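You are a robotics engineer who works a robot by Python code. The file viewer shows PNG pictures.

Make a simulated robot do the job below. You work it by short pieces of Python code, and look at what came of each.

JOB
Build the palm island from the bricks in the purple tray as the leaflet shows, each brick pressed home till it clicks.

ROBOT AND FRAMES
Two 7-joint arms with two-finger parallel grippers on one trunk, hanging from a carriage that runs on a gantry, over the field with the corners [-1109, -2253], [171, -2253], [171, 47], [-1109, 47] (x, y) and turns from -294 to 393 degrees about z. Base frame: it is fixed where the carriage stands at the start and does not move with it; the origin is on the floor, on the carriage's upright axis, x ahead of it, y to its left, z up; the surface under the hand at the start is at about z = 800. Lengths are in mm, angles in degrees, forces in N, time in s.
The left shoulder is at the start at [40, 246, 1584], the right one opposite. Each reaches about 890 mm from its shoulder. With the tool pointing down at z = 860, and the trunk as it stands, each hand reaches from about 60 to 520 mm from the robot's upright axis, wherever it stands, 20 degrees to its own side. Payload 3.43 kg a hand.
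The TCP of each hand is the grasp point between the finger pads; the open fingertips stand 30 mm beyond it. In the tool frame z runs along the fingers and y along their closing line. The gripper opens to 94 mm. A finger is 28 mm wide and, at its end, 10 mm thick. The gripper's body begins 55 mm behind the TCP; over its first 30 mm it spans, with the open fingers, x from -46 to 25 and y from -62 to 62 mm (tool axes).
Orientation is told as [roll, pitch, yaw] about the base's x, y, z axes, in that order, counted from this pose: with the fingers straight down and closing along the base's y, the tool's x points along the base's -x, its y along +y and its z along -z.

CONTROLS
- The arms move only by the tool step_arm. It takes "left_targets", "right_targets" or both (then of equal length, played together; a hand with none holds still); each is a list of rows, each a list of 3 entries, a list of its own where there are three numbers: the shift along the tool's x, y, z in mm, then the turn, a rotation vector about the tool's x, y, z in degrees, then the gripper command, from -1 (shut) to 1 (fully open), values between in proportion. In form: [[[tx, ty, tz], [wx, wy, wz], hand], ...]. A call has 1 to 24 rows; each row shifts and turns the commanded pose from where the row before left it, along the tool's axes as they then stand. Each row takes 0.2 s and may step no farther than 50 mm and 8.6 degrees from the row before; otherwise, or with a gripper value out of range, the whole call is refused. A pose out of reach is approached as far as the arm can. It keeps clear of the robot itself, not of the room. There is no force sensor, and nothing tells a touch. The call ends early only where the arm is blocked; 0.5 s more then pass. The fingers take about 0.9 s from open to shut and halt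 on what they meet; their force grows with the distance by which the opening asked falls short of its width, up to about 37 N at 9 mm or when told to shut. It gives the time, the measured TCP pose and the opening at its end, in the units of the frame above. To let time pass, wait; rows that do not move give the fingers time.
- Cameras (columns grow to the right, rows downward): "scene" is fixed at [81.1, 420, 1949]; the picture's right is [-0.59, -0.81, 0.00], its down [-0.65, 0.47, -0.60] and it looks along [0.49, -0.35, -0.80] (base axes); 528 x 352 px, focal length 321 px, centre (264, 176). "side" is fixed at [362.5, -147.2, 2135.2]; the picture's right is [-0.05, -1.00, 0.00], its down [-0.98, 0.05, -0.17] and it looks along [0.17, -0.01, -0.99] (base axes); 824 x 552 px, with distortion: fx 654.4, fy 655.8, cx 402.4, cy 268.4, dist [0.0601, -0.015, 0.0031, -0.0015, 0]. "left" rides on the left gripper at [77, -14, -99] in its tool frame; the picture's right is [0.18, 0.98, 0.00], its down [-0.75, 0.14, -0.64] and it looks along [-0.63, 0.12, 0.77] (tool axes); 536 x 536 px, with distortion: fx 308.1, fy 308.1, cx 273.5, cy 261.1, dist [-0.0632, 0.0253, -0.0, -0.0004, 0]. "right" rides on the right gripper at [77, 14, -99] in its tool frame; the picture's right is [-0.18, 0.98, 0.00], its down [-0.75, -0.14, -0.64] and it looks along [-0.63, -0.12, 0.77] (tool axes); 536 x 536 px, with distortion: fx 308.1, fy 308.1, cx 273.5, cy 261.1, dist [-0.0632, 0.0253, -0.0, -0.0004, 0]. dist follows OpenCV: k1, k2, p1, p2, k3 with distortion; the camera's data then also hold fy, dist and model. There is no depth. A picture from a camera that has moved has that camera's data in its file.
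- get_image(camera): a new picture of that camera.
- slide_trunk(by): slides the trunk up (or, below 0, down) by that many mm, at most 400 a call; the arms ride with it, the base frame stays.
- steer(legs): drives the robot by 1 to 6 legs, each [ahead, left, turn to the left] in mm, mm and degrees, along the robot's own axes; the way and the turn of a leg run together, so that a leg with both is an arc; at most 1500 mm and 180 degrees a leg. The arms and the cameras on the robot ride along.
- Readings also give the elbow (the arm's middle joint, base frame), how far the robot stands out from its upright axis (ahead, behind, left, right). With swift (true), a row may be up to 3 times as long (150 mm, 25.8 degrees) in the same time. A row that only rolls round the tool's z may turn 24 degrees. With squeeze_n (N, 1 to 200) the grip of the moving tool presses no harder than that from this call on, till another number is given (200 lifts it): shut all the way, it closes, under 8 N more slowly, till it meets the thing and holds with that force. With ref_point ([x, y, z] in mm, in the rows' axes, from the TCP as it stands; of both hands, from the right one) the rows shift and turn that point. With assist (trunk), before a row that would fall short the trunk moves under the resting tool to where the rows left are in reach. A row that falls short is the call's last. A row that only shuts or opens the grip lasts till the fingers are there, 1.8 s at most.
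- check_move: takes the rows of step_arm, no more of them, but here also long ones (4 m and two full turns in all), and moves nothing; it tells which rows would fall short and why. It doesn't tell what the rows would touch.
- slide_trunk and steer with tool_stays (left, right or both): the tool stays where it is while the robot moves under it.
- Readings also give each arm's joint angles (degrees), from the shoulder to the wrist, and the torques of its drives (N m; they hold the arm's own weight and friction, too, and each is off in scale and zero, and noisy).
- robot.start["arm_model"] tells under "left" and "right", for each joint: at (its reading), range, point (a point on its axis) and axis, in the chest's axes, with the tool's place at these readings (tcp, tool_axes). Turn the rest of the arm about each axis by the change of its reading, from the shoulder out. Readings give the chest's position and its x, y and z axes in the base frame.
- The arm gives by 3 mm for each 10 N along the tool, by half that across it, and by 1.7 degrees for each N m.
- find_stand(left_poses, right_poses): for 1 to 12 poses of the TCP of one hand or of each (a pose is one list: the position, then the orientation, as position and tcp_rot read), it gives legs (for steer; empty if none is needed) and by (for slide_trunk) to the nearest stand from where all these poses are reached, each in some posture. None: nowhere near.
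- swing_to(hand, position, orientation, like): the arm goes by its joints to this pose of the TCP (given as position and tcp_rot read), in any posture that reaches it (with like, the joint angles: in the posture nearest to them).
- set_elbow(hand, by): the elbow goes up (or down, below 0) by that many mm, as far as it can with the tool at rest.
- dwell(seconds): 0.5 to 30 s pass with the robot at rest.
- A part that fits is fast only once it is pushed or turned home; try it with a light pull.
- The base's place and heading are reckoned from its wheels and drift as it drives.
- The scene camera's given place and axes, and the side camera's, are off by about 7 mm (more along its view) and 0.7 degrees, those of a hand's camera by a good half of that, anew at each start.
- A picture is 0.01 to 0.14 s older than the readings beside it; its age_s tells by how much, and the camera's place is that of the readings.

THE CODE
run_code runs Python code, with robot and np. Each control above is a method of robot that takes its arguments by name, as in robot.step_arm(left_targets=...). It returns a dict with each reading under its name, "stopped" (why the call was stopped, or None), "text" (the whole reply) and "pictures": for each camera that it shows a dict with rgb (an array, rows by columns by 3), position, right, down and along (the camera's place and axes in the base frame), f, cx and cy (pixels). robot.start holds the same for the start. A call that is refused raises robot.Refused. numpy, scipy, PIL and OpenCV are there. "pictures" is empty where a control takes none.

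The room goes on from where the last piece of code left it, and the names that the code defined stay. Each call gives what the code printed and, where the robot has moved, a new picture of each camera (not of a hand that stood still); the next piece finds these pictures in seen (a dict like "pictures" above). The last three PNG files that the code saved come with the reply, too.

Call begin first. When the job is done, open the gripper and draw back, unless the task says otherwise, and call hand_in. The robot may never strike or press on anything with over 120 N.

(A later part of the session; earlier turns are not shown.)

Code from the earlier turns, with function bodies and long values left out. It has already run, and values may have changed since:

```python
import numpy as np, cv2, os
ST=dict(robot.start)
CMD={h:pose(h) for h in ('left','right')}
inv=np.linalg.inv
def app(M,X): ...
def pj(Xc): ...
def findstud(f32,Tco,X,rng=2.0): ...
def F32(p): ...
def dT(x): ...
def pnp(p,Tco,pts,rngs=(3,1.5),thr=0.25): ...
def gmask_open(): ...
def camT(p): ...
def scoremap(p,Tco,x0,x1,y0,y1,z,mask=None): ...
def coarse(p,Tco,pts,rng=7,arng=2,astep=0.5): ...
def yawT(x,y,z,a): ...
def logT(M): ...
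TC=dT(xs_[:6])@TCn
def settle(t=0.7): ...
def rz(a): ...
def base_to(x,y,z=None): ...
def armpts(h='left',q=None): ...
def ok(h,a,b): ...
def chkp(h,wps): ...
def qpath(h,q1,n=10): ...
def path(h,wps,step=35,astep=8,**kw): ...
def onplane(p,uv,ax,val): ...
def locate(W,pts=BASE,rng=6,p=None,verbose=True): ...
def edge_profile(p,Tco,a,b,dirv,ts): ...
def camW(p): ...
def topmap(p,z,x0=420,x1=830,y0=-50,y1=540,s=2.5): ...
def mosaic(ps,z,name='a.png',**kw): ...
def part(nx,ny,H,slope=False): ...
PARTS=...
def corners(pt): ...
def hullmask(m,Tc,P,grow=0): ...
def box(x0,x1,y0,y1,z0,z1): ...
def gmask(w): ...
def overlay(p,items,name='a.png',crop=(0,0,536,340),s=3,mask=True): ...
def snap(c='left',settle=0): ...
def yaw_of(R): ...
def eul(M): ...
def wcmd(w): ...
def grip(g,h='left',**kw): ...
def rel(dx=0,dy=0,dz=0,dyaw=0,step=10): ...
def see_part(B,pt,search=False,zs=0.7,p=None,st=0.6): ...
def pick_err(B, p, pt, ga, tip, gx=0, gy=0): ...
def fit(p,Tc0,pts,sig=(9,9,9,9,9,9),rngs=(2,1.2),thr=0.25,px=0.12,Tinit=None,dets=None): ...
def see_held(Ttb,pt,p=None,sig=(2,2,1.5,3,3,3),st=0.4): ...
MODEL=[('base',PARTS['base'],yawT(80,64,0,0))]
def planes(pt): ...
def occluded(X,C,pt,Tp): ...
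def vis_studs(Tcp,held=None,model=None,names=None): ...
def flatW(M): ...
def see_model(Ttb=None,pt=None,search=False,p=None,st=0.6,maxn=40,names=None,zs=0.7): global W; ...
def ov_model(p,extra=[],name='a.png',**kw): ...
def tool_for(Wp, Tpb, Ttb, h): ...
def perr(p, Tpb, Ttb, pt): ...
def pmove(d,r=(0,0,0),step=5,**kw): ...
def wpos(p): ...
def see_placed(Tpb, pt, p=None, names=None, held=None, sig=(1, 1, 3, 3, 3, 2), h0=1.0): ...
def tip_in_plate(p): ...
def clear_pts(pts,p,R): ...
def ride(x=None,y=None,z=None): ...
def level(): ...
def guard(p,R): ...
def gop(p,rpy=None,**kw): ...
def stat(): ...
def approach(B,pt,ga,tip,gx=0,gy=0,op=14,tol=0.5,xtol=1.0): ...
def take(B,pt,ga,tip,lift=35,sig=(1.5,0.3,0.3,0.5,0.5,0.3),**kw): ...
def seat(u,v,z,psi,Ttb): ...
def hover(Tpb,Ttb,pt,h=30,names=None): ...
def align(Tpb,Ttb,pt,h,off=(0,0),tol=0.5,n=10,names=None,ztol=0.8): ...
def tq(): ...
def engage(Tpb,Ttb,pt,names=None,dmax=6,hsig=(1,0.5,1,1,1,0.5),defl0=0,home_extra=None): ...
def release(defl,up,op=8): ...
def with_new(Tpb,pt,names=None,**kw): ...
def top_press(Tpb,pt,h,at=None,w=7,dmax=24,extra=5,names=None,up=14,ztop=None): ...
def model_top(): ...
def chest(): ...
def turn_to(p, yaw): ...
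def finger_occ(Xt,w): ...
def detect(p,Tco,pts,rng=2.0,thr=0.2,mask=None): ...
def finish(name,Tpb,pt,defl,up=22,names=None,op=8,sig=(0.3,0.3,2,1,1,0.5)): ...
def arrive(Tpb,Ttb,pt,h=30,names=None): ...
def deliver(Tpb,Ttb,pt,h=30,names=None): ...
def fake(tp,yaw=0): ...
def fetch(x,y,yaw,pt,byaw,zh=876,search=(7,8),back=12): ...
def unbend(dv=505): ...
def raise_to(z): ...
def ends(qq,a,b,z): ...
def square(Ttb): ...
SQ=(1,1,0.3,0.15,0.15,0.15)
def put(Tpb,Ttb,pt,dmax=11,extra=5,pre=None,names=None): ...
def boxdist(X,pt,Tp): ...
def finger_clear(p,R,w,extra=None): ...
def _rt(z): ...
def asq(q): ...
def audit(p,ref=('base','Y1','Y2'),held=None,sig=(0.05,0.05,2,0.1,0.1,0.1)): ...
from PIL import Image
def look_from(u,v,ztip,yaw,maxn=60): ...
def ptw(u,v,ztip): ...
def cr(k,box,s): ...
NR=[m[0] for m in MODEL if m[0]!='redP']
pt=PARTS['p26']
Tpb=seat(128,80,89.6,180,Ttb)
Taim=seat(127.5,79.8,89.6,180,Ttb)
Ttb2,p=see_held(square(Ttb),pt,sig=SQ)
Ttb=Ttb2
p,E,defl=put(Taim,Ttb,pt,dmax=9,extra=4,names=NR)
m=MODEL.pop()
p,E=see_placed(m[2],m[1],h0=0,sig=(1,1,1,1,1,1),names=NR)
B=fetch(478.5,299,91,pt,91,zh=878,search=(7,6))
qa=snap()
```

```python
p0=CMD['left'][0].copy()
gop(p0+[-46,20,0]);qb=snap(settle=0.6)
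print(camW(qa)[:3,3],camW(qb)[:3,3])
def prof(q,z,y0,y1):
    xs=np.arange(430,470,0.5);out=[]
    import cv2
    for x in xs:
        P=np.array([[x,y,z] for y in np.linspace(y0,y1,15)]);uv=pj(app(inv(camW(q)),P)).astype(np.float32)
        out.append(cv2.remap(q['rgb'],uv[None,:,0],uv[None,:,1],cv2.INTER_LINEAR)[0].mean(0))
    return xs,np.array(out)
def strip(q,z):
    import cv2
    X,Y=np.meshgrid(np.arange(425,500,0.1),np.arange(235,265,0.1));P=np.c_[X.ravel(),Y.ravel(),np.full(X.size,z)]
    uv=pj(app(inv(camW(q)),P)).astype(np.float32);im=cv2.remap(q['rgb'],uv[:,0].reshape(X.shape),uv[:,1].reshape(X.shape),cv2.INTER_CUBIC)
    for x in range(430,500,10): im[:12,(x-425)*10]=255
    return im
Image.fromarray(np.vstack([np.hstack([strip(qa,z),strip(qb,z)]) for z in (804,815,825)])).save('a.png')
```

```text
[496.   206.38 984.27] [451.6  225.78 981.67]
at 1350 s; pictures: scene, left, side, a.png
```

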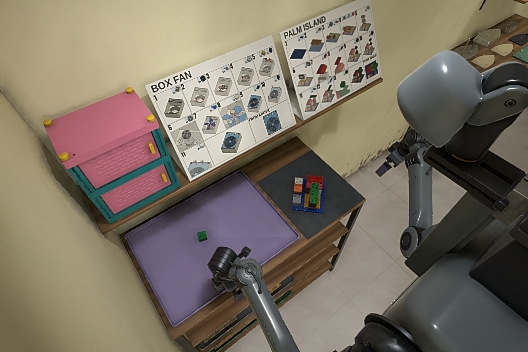

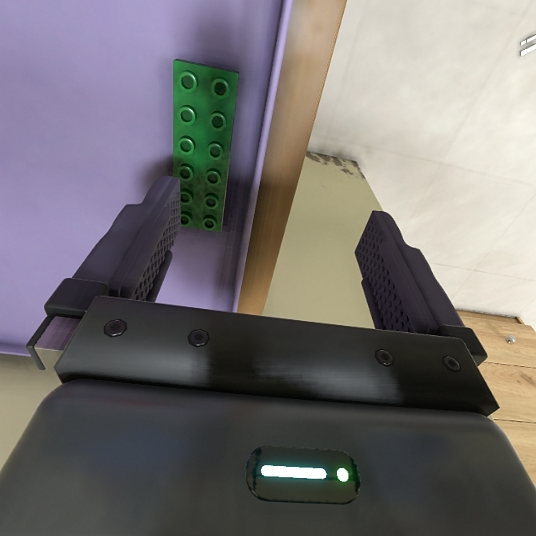

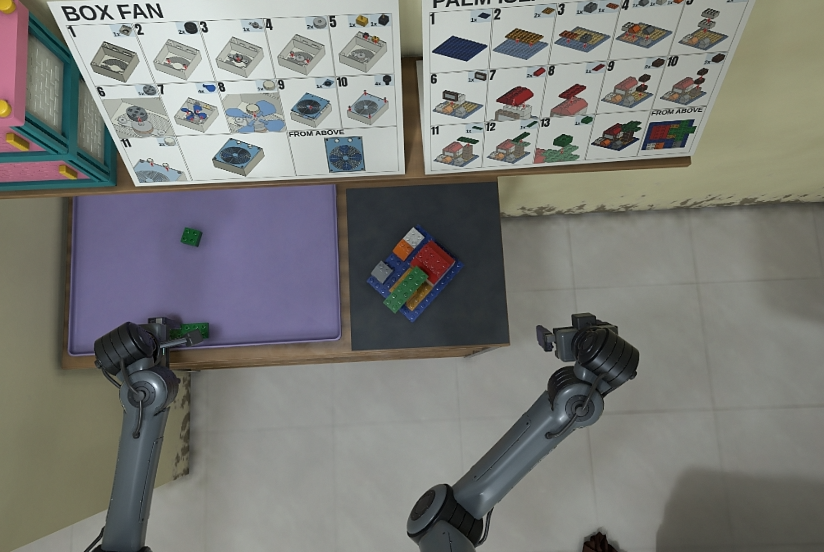

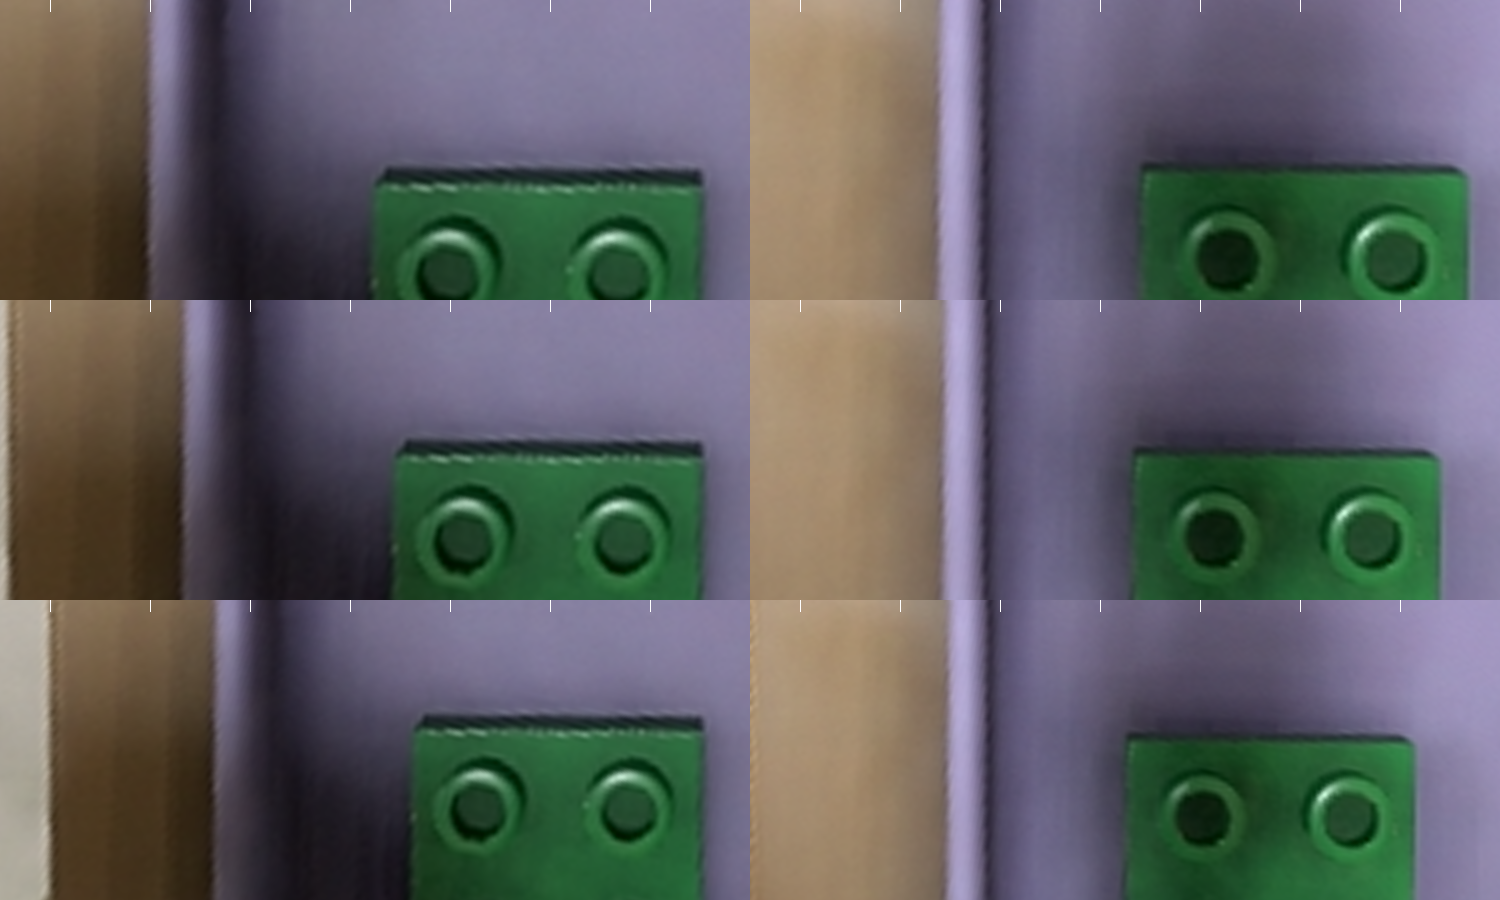

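```python
from scipy.optimize import least_squares
def tri2(uvo,uvc,s,wo=93.9,wc=30.6):
    f=lambda X:np.r_[pj(app(inv(TC),np.array([[X[0],s*(wo/2+X[1]),X[2]]])))[0]-uvo,pj(app(inv(TC),np.array([[X[0],s*(wc/2+X[1]),X[2]]])))[0]-uvc]
    r=least_squares(f,[10,10,20]);return r.x.round(1),r.fun.round(1)
# outer corner of the step, inner corner of the step, tip
print('step outer',tri2((378/3-.33,614/3-.33),(130+232/3-.33,100+350/3-.33),-1))
print('step inner',tri2((428/3-.33,608/3-.33),(130+268/3-.33,100+348/3-.33),-1))
print('tip',tri2((538/3-.33,532/3-.33),(130+348/3-.33,100+265/3-.33),-1))
print('step outer R',tri2((1258/3-.33,748/3-.33),(130+663/3-.33,100+413/3-.33),1))
print('step inner R',tri2((1222/3-.33,733/3-.33),(130+626/3-.33,100+402/3-.33),1))
```

```text
step outer (array([13.4, 14.5, -0.1]), array([ 0. , -0.2, -0. ,  0.2]))
step inner (array([11.1, 10.4,  6.1]), array([-0.1,  0.8,  0.1, -0.8]))
tip (array([13. ,  1.2, 30.5]), array([-0. ,  0.1,  0. , -0.1]))
step outer R (array([13.7, 14.6,  0.3]), array([ 0.1, -0.3, -0. ,  0.3]))
step inner R (array([13.6,  9.6,  2.4]), array([-0.1,  0.4,  0.1, -0.4]))
at 1350 s; pictures: none, as the robot has not moved
```

```python
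gop(p0+[0,10,-6])
Ttb=take(B,pt,0,2.8,lift=42,tol=0.6,op=6.0,sig=(1.5,0.3,0.3,0.2,0.2,0.2))
assert 29<ST['left_gripper_width']<32.5
Ttb,p=see_held(square(Ttb),pt,sig=SQ);stat()
```

```text
tip 16.4 d [ -0.67   2.85 -21.06] -0.62 12 12 0.06 z 804.34
 tip 5.8 d [ 1.22 -1.56 -9.36] -0.1 12 12 0.05 z 803.24
 tip 2.8 d [-0.24  0.45 -3.67] 0.36 12 12 0.08 z 803.83
 tip 2.8 d [-0.17  0.66 -0.55] -0.06 6 6 0.06 z 803.85
before [-0.63  0.16 22.94]
held: pos [-0.39  0.05 22.73] rot [ 0.02 -0.3   0.2 ] w 30.7 12 12 0.09 sd [0.08 0.02 0.14 0.16 0.11 0.04]
held: pos [-0.38  0.05 22.72] rot [ 0.   -0.32  0.2 ] w 30.7 12 12 0.09 sd [0.08 0.02 0.14 0.16 0.11 0.04]
held: pos [-0.29  0.03 22.54] rot [-0.04 -0.16  0.2 ] w 30.7 12 12 0.09 sd [0.08 0.02 0.13 0.13 0.1  0.04]
tcp [479.7 297.5 878.8] [-0.1, 0.2, 90.6] w 30.7 q [13.7, 1.8, -11.5, 83.2, 37.1, -97.7, 61.8] chest [-9.5, 43.0, 1380.0] clear [137. 190.] t 1363.1
at 1363 s; pictures: scene, left, side, a.png
```

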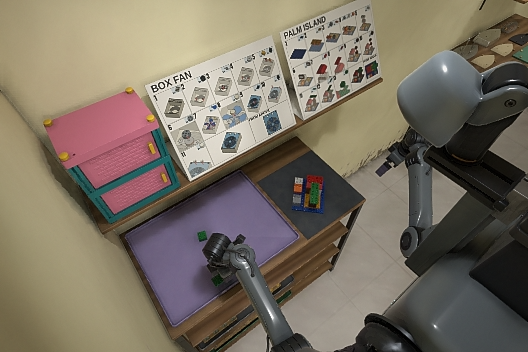

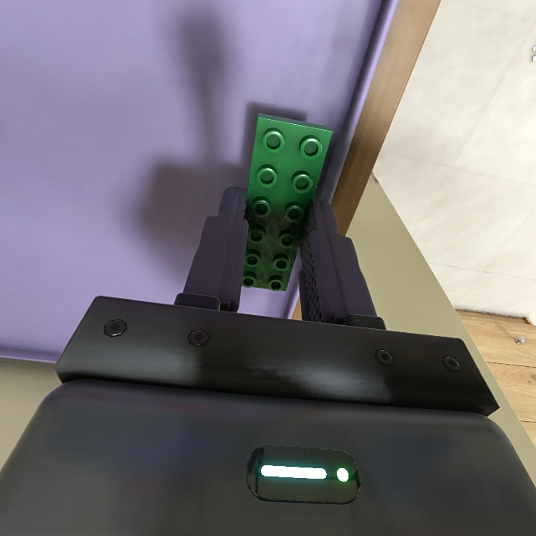

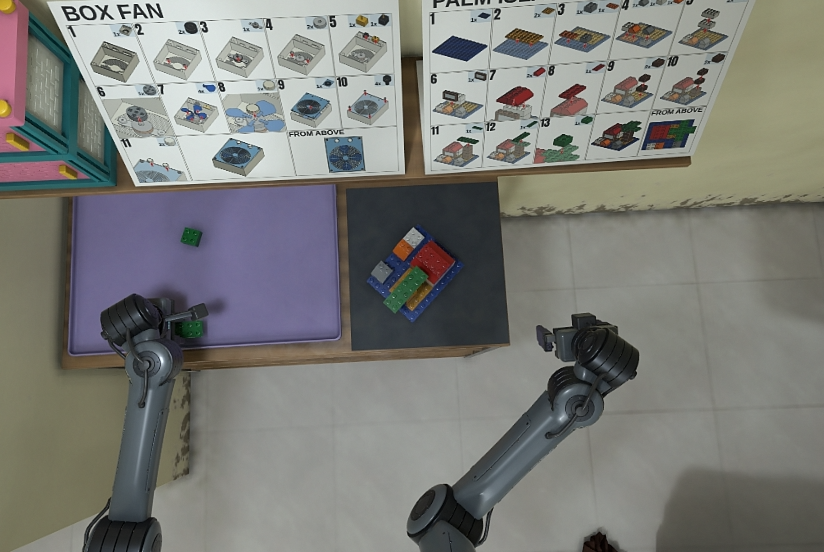

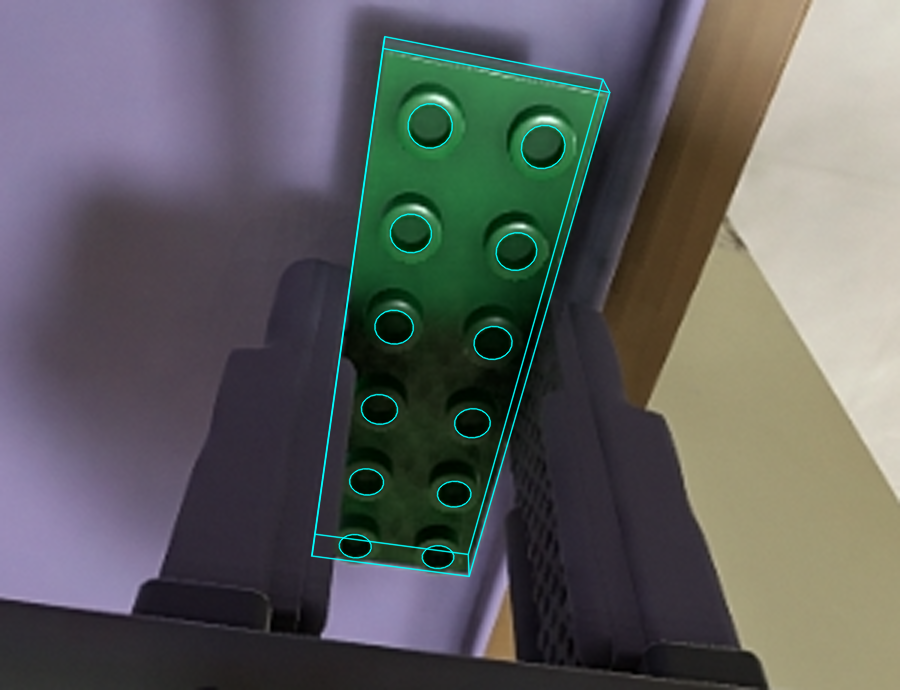

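```python
Tpb=seat(128,80,96.0,-90,Ttb)
p=deliver(Tpb,Ttb,pt,h=16)
Ttb2,p=see_held(square(Ttb),pt,sig=SQ)
Image.fromarray(p['rgb'][40:320,130:440]).resize((1240,1120),Image.LANCZOS).save('b.png')
```

```text
tcp [ 528.7 -146.6  945.9] [0.2, 0.1, 45.2] w 30.7 q [11.6, 0.5, -7.5, 85.4, 16.6, -97.2, 32.8] chest [45.9, -396.7, 1450.3] clear [ 85. 616.] t 1372.3
model 23 28 0.18 [ 574.42 -171.66  812.32] [  0.22  -0.26 135.44]
E [ 2.34 -1.78 15.26 -0.38  0.2  -0.04]
held: pos [-0.31  0.05 22.56] rot [-0.04  0.09  0.2 ] w 30.7 11 11 0.09 sd [0.09 0.02 0.15 0.13 0.1  0.04]
at 1373 s; pictures: scene, right, left, side, a.png, b.png
```

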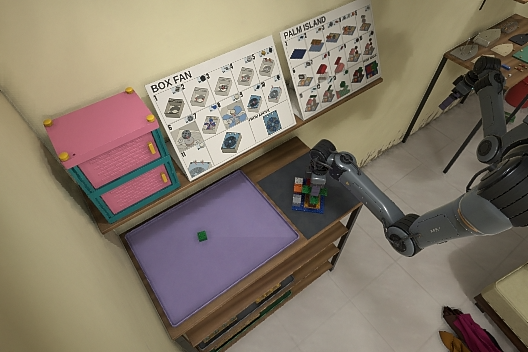

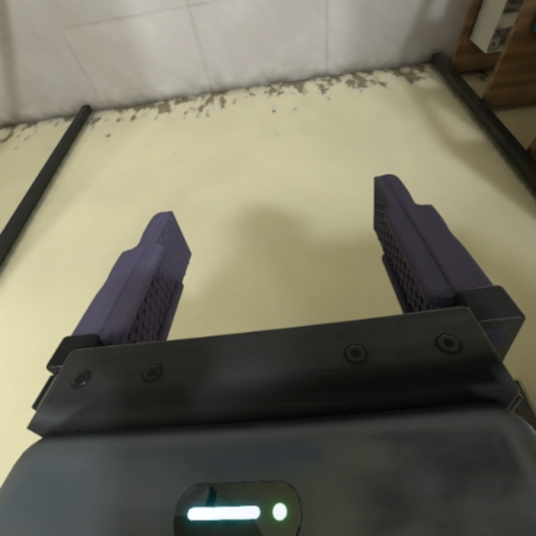

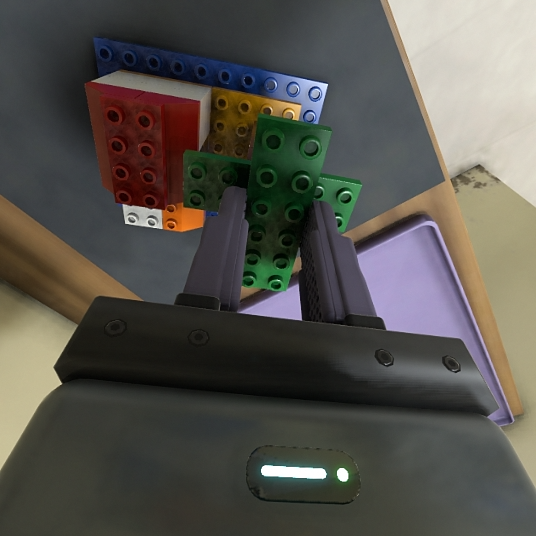

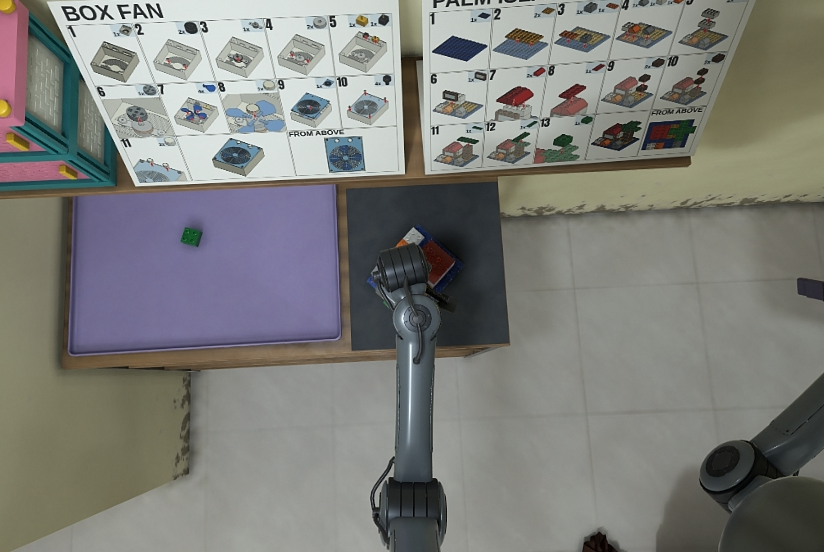

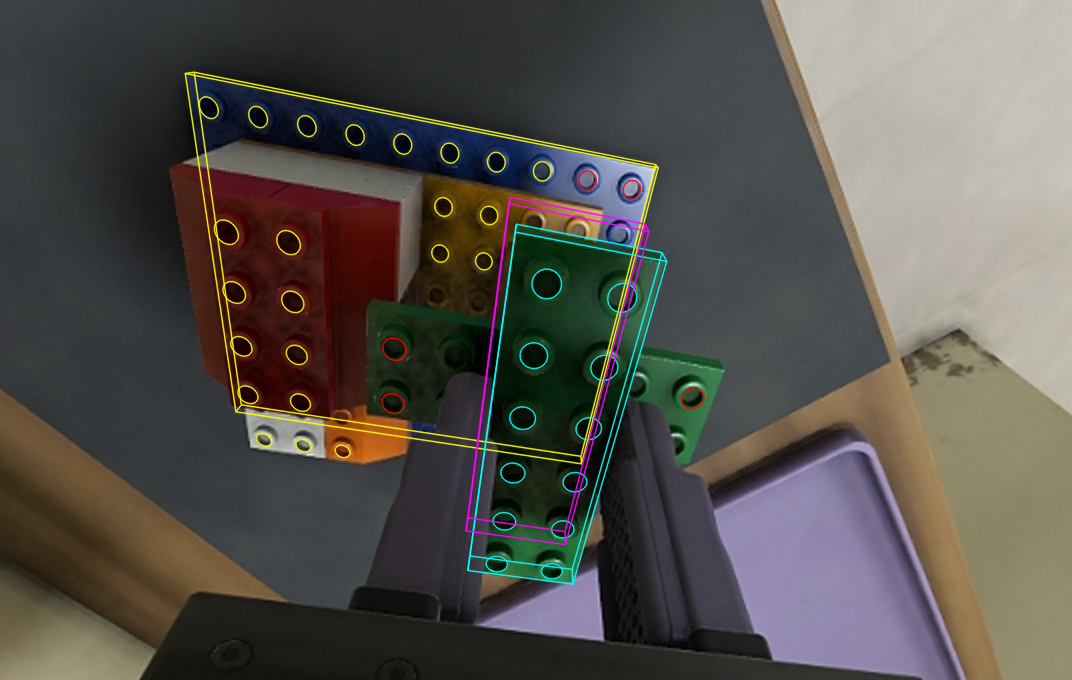

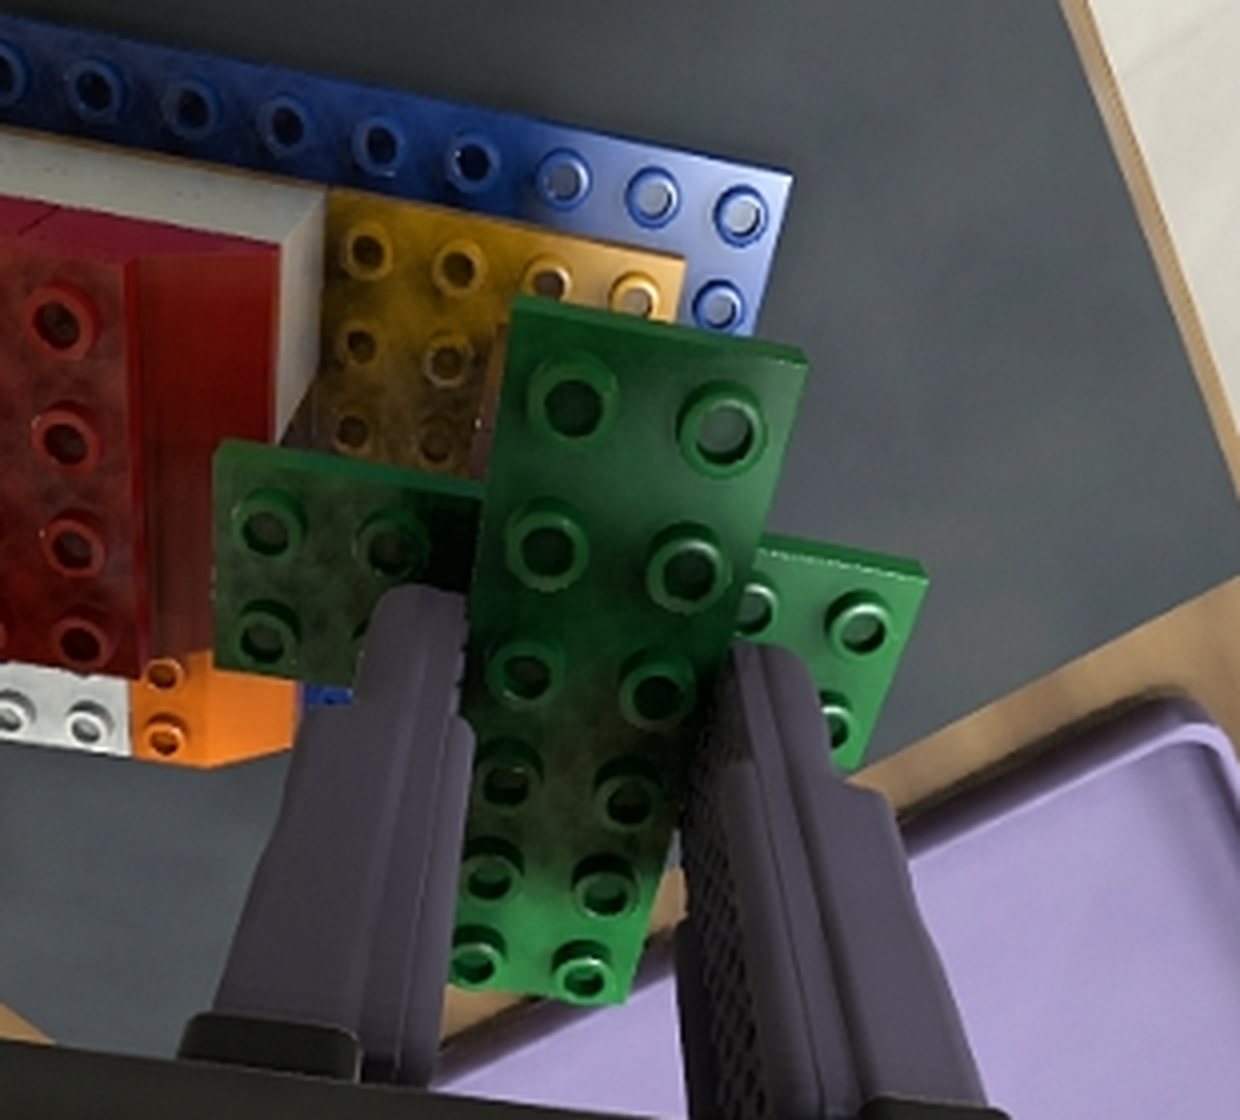

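```python
Ttb=Ttb2
NG=[m[0] for m in MODEL if m[0]!='gp1']
def gp1_off(p,sig=(1.5,1.5,0.3,0.2,0.2,0.5)):
    Tg=[m for m in MODEL if m[0]=='gp1'][0][2]
    X=vis_studs(p['Tcp'],(pt,inv(p['Tcp'])@inv(TC)@Ttb),names=['gp1'])
    Tc,inf=fit(p,p['Tcp']@Tg,app(inv(Tg),X),sig=sig,rngs=(2.5,1.2))
    M=inv(p['Tcp'])@Tc;print('gp1',M[:3,3],yaw_of(M),inf['good'],inf['n'],len(X),inf['med']);return M
p=see_model(Ttb,pt,names=NG);M=gp1_off(p)
Taim=seat(M[0,3],M[1,3],96.0,-90,Ttb)
p,E=align(Taim,Ttb,pt,8,tol=0.7,names=NG)
M=gp1_off(p);gp1_off(p,sig=(1.5,1.5,1.5,0.3,0.5,0.5))
ov_model(p,[(p['Tcp']@M,pt,(255,0,255)),(inv(TC)@Ttb,pt,(0,255,255))],name='a.png',crop=(130,60,420,320),s=4)
```

```text
gp1 [127.54  80.55  89.38] -179.93805226583999 3 3 6 0.11
 al [ 2.8  -2.24 15.17 -0.16  0.18  0.01] 22 24
 al [ 0.64  1.07  8.98 -0.15  0.15  0.01] 22 24
 al [-0.37  0.81  7.27 -0.17  0.17 -0.01] 21 24
 al [ 0.79 -0.01  7.2  -0.16  0.15 -0.  ] 22 24
gp1 [127.49  80.48  89.3 ] -179.95749784405578 2 2 8 0.04
gp1 [127.5   80.44  89.21] -179.95549926558135 2 2 8 0.0
at 1378 s; pictures: scene, left, side, a.png
```

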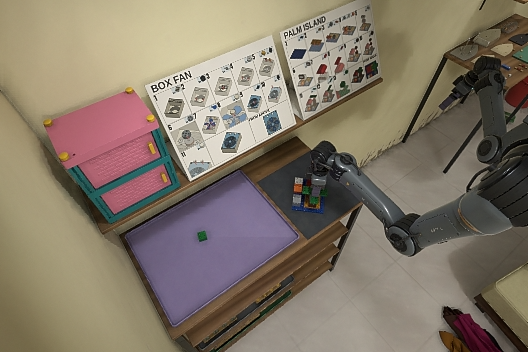

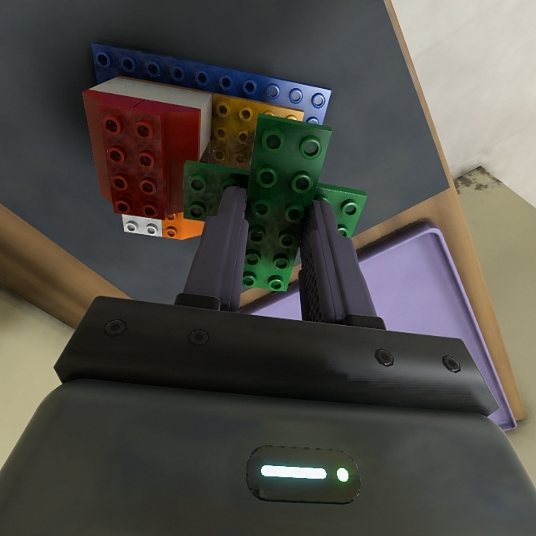

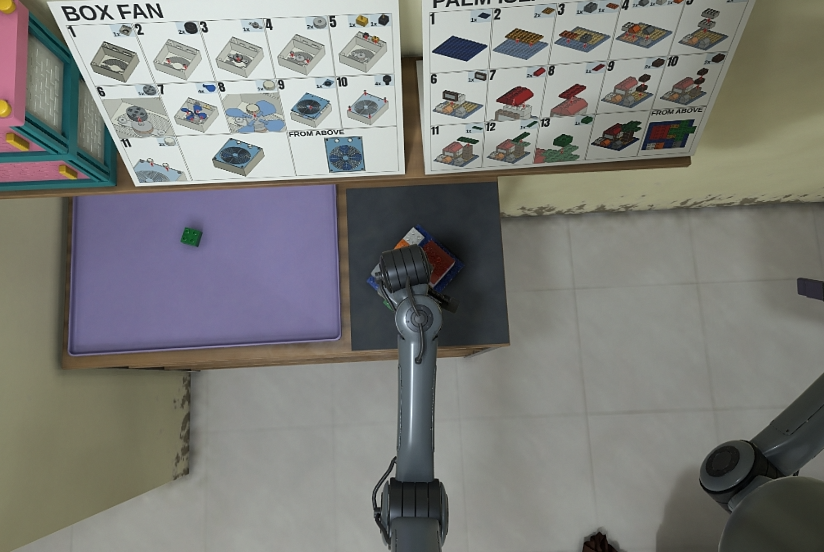

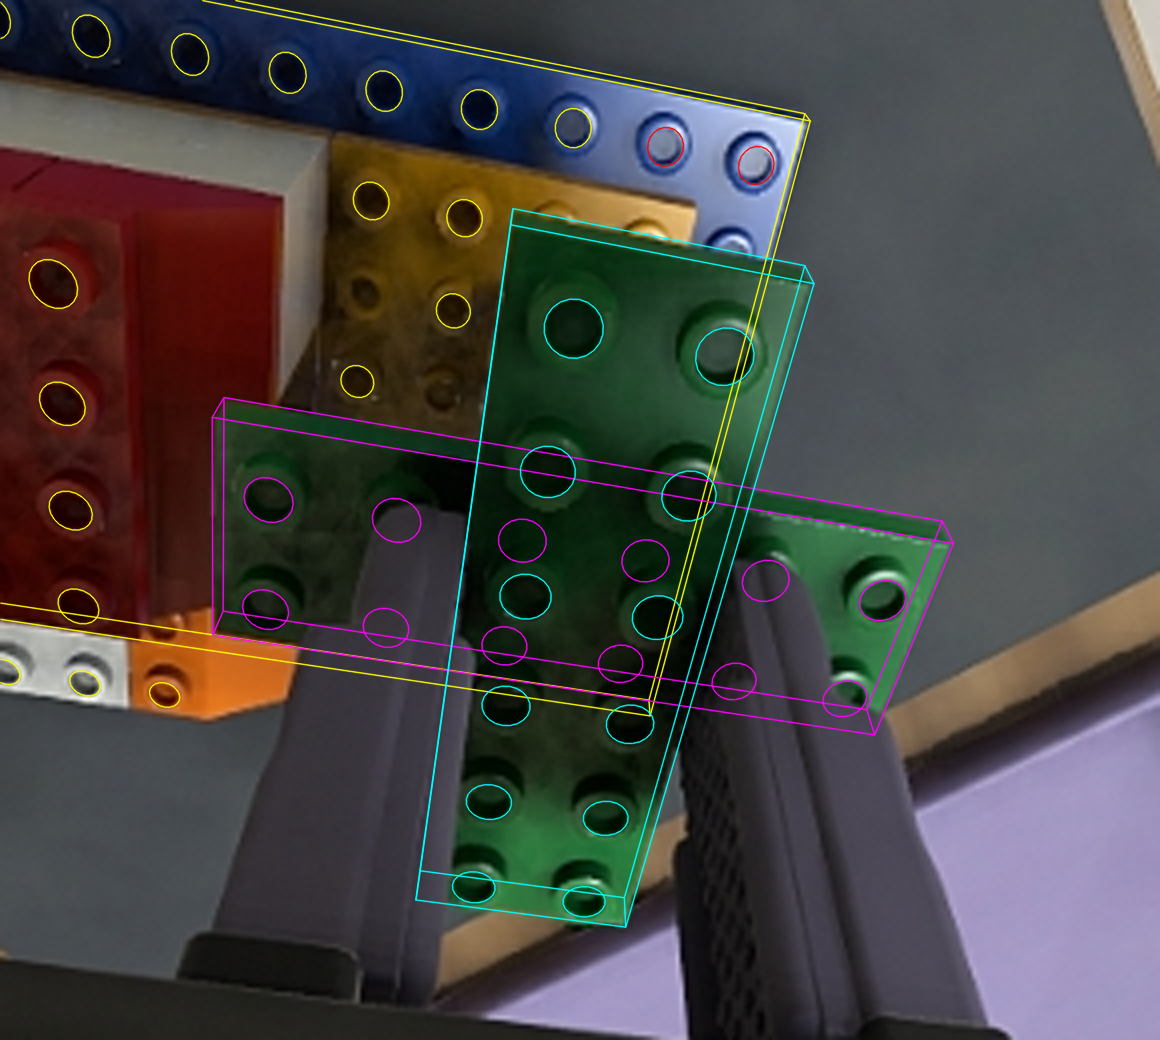

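```python
Taim=seat(127.5,80.45,96.0,-90,Ttb)
p,E,defl=put(Taim,Ttb,pt,dmax=6.5,extra=2,names=NG)
Image.fromarray(p['rgb'][40:320,130:440]).resize((1240,1120),Image.LANCZOS).save('a.png')
```

```text
al [ 0.85  0.08  7.26 -0.16  0.15  0.  ] 22 24
 al [-0.67  0.85  7.17 -0.16  0.16 -0.02] 21 24
 al [-0.65  0.93  6.13 -0.17  0.18  0.  ] 22 24
 al [-0.39 -0.57  5.93 -0.17  0.15 -0.01] 21 24
 en [-0.11  0.08  5.2  -0.07  0.23  0.  ] hand h 5.07 defl -0.3 tq 0.0 21 11
 en [ 0.16  0.11  3.38 -0.08  0.25  0.03] hand h 3.27 defl -0.0 tq -0.5 22 11
 en [-0.12 -0.36  3.14 -0.08  0.23 -0.06] hand h 3.06 defl 2.3 tq -2.3 14 11
 en [-0.02 -0.56  2.58 -0.01  0.24  0.01] hand h 2.47 defl 4.2 tq -3.5 22 11
 en [ 0.16 -0.75  1.11  0.07  0.19  0.03] hand h 1.02 defl 5.2 tq -4.2 22 11
 en [ 0.04 -0.92  1.06  0.14  0.11  0.01] hand h 0.99 defl 6.8 tq -5.7 22 11
at 1390 s; pictures: scene, left, side, a.png
```

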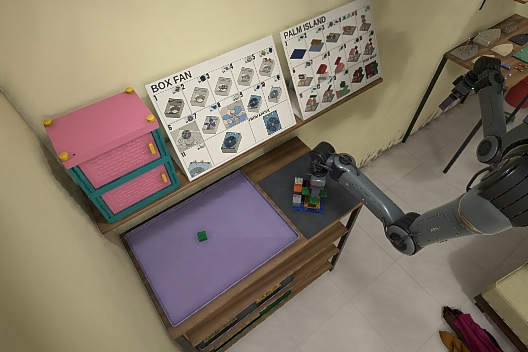

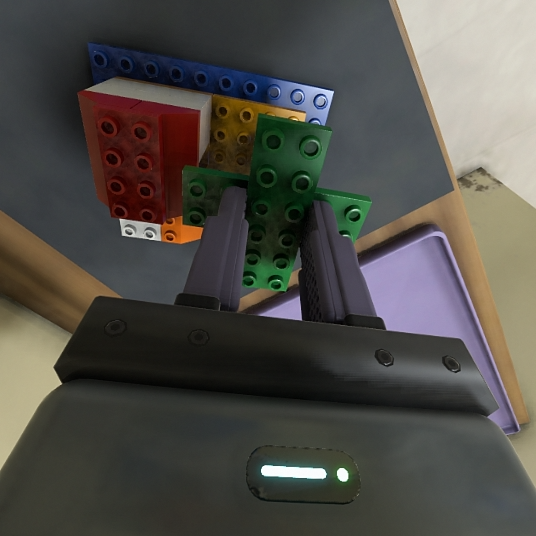

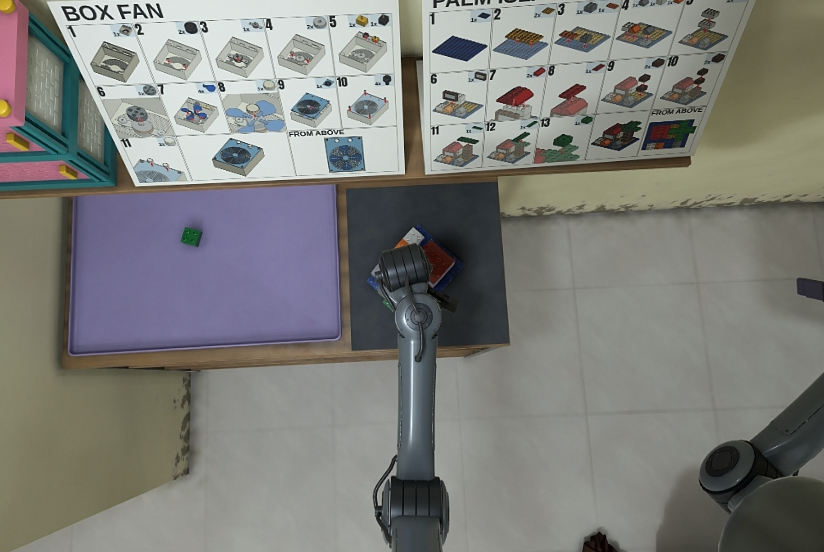

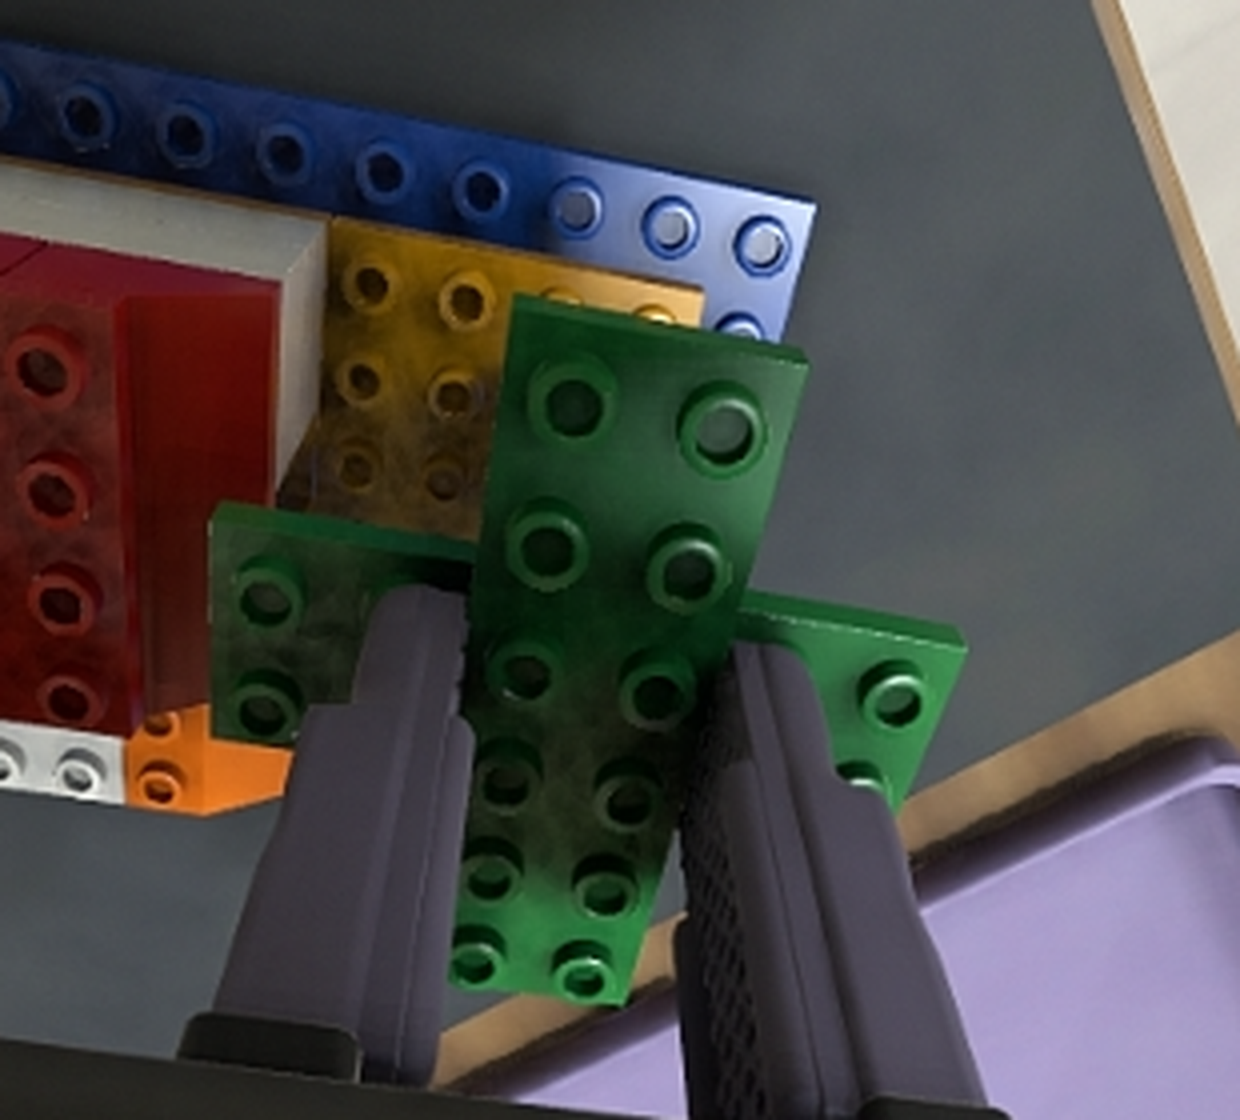

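```python
release(defl+0.5,16,7)
p,E=see_placed(Taim,pt,h0=1,names=NG,sig=(1,1,1,1,1,1))
if np.hypot(*E[:2])<1.5 and E[2]<2.5:
    hh=top_press(Taim,pt,max(E[2],0.5),dmax=9,extra=5,names=NG,up=16)
    grip(1)
    p,E=see_placed(Taim,pt,h0=0,names=NG,sig=(1,1,1,1,1,1))
    ov_model(p,[(p['Tcp']@Taim,pt,(0,255,255))],name='b.png',crop=(100,20,460,320),s=3)
```

```text
placed [ 0.29 -0.42  0.99  0.07  0.08  0.05] 11 11 sd [0.27 0.28 0.19] ref 25
 pr tip [127.    80.45] h 0.86 defl 1.7 tq -2.8 22
 pr tip [127.1   80.37] h -0.17 defl 4.6 tq -3.8 22
 pr tip [127.07  80.21] h -0.27 defl 8.5 tq -7.7 21
 pr tip [126.79  80.27] h -0.21 defl 9.6 tq -7.6 22
placed [ 0.02 -0.45 -0.    0.26  0.26 -0.08] 11 12 sd [0.28 0.3  0.2 ] ref 16
at 1406 s; pictures: scene, left, side, b.png
```

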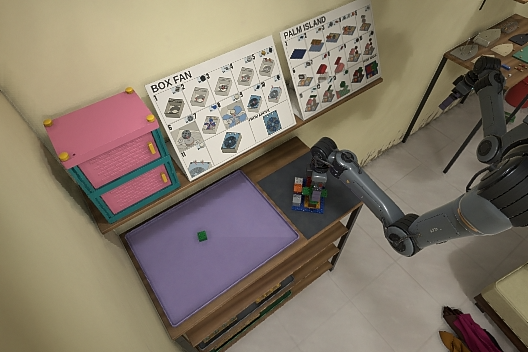

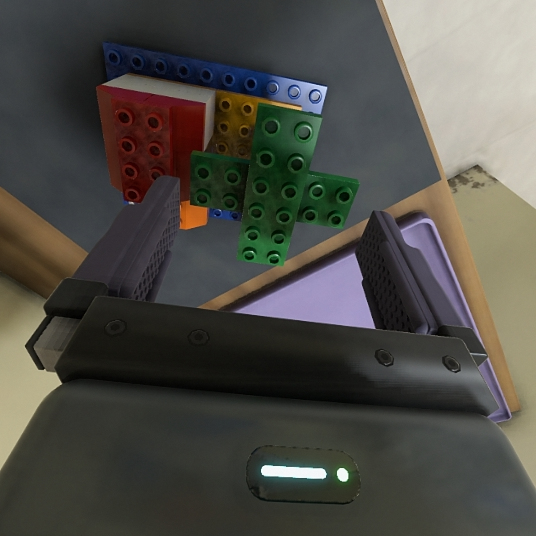

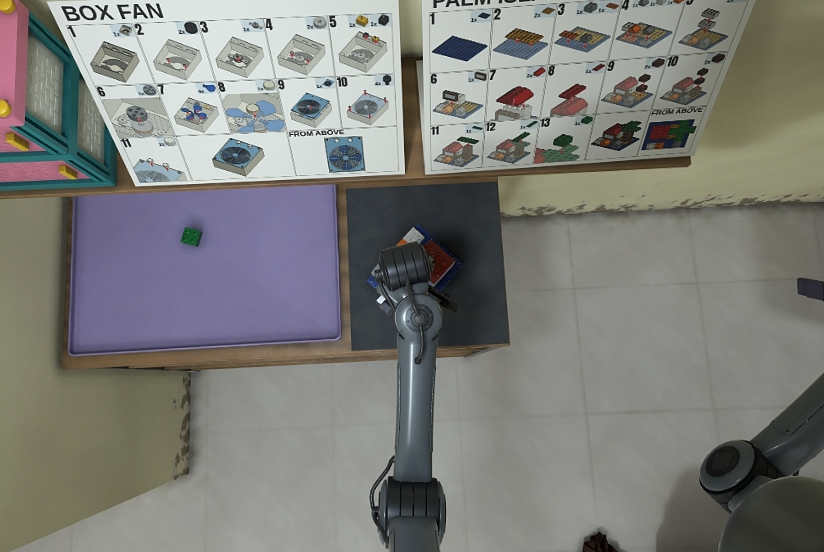

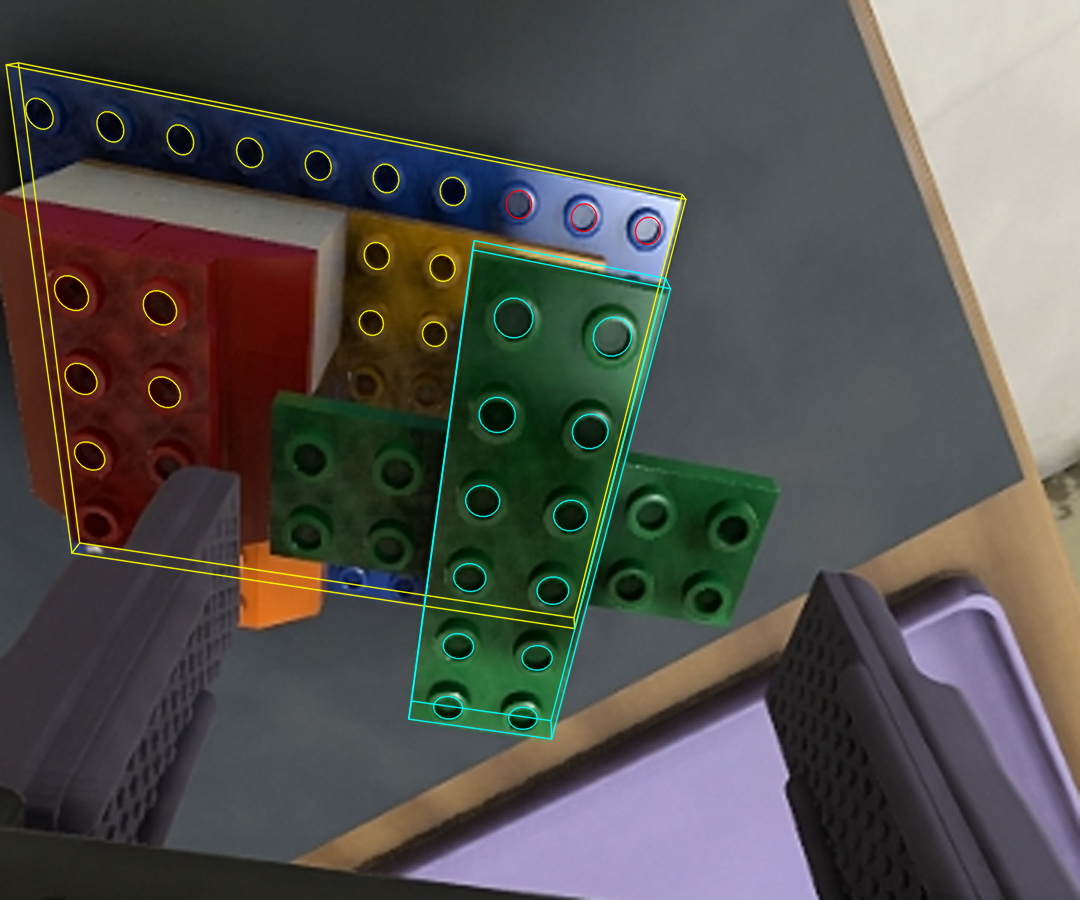

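```python
MODEL.append(('gp2',pt,Tpb))
pt=PARTS['b22']
B=fetch(669,285,-18,pt,-18,zh=876,search=(8,10))
```

```text
tcp [658.  288.3 875.5] [-0.3, -0.2, -18.5] w 94.0 q [13.5, -1.2, 2.4, 82.2, -14.0, -95.7, -9.4] chest [159.5, 29.1, 1383.9] clear [ 18. 190.] t 1419.9
[671.77 284.82 826.89] [ -0.02   0.01 -17.24] 4 4 0.04
at 1420 s; pictures: scene, right, left, side, a.png
```

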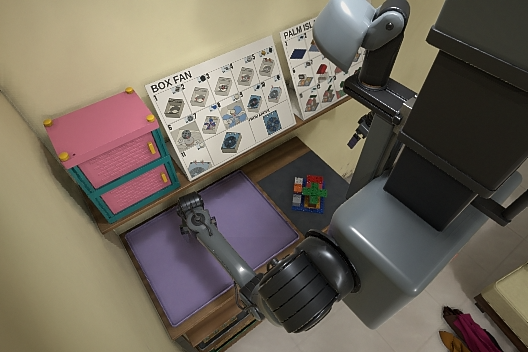

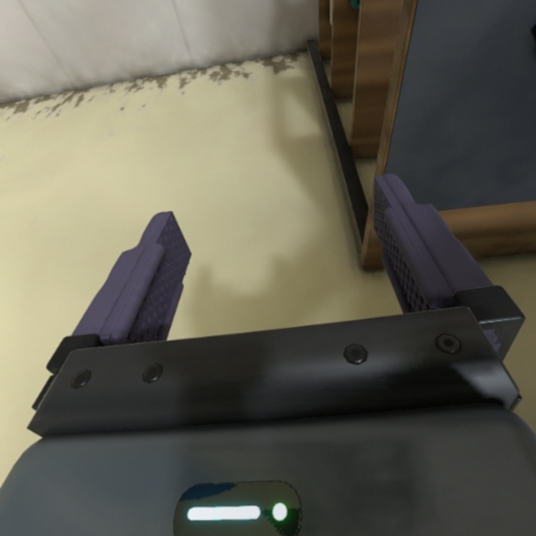

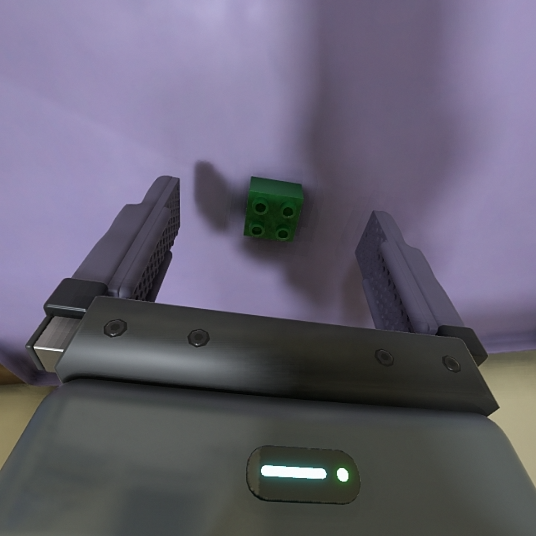

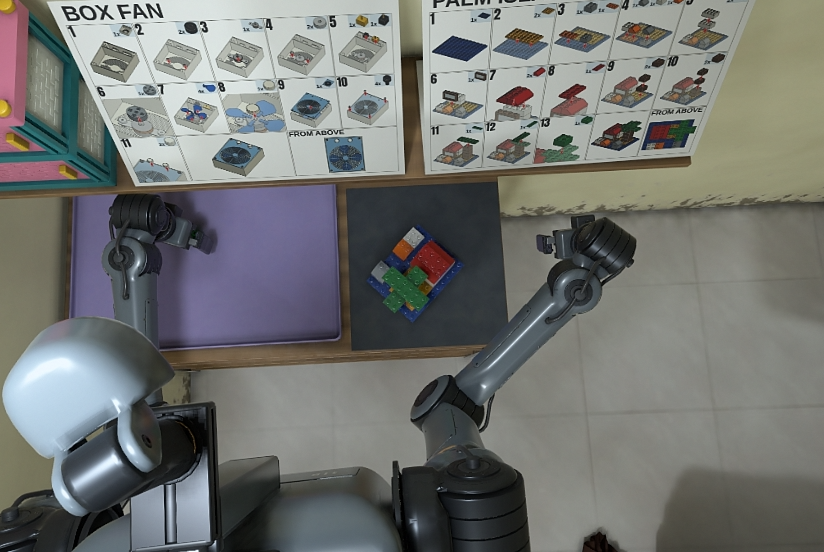

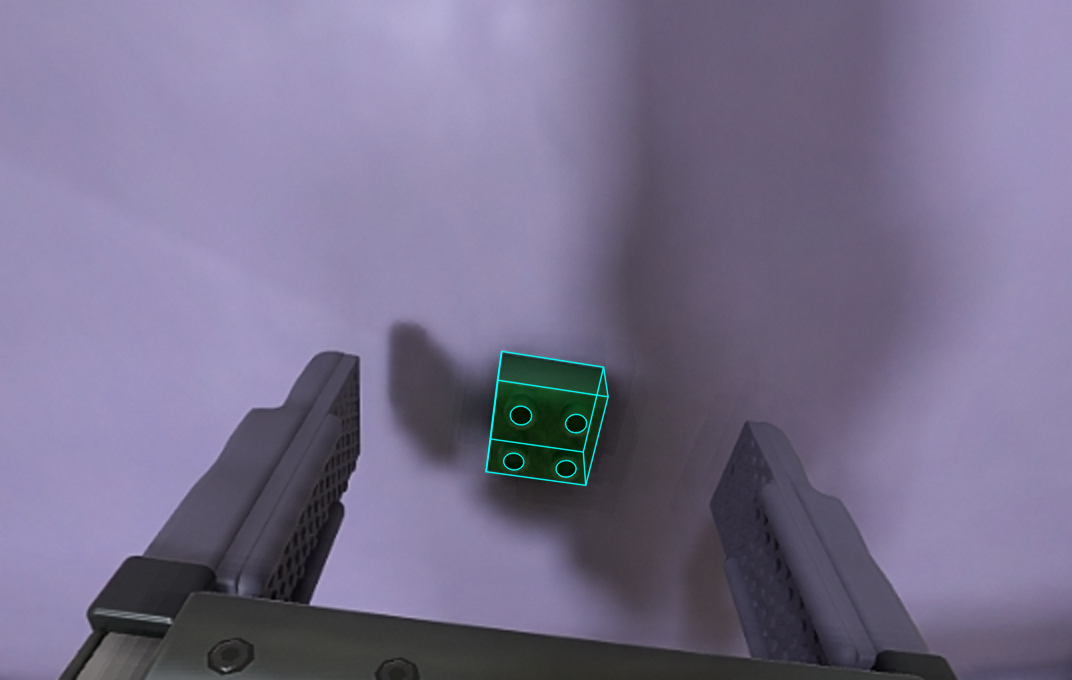

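```python
Ttb=take(B,pt,0,7.5,lift=28,tol=0.8,op=12,sig=(1.5,0.3,0.3,0.2,0.2,0.2))
Ttb,p=see_held(square(Ttb),pt,sig=SQ)
assert 29<ST['left_gripper_width']<32.5
Tpb=seat(128,80,115.2,180,Ttb)
p=deliver(Tpb,Ttb,pt,h=20)
Ttb2,p=see_held(square(Ttb),pt,sig=SQ)
```

```text
tip 29.2 d [ 14.29  -3.63 -12.86] 1.12 4 4 0.04 z 803.84
 tip 10.5 d [ -0.21   0.42 -18.55] -0.12 4 4 0.14 z 804.95
 tip 7.5 d [ 1.15 -0.29 -1.6 ] -0.25 4 4 0.07 z 803.9
 tip 7.5 d [-0.01  0.29 -0.26] 0.19 4 4 0.14 z 803.55
before [ 0.04  0.19 14.55]
held: pos [-0.19 -0.05 14.64] rot [0.29 0.12 0.21] w 30.2 4 4 0.08 sd [0.16 0.04 0.23 0.18 0.18 0.13]
held: pos [-0.17 -0.08 14.59] rot [0.28 0.1  0.15] w 30.2 4 4 0.15 sd [0.16 0.04 0.23 0.18 0.18 0.14]
held: pos [-0.23 -0.06 14.66] rot [-0.01 -0.05  0.09] w 30.2 4 4 0.14 sd [0.16 0.04 0.23 0.14 0.14 0.12]
tcp [ 530.3 -149.6  960.3] [0.0, -0.1, -44.5] w 30.2 q [11.7, -2.0, 3.5, 83.9, -23.6, -96.1, -27.0] chest [45.2, -397.4, 1471.3] clear [ 85. 622.] t 1442.3
model 24 24 0.11 [ 576.5  -171.7   811.46] [  0.11  -0.36 135.46]
E [ 0.68  1.   18.74 -0.1   0.61  0.13]
held: pos [-0.22 -0.07 14.74] rot [ 0.01 -0.07  0.07] w 30.2 4 4 0.12 sd [0.16 0.04 0.23 0.14 0.14 0.11]
at 1443 s; pictures: scene, right, left, side, a.png
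```

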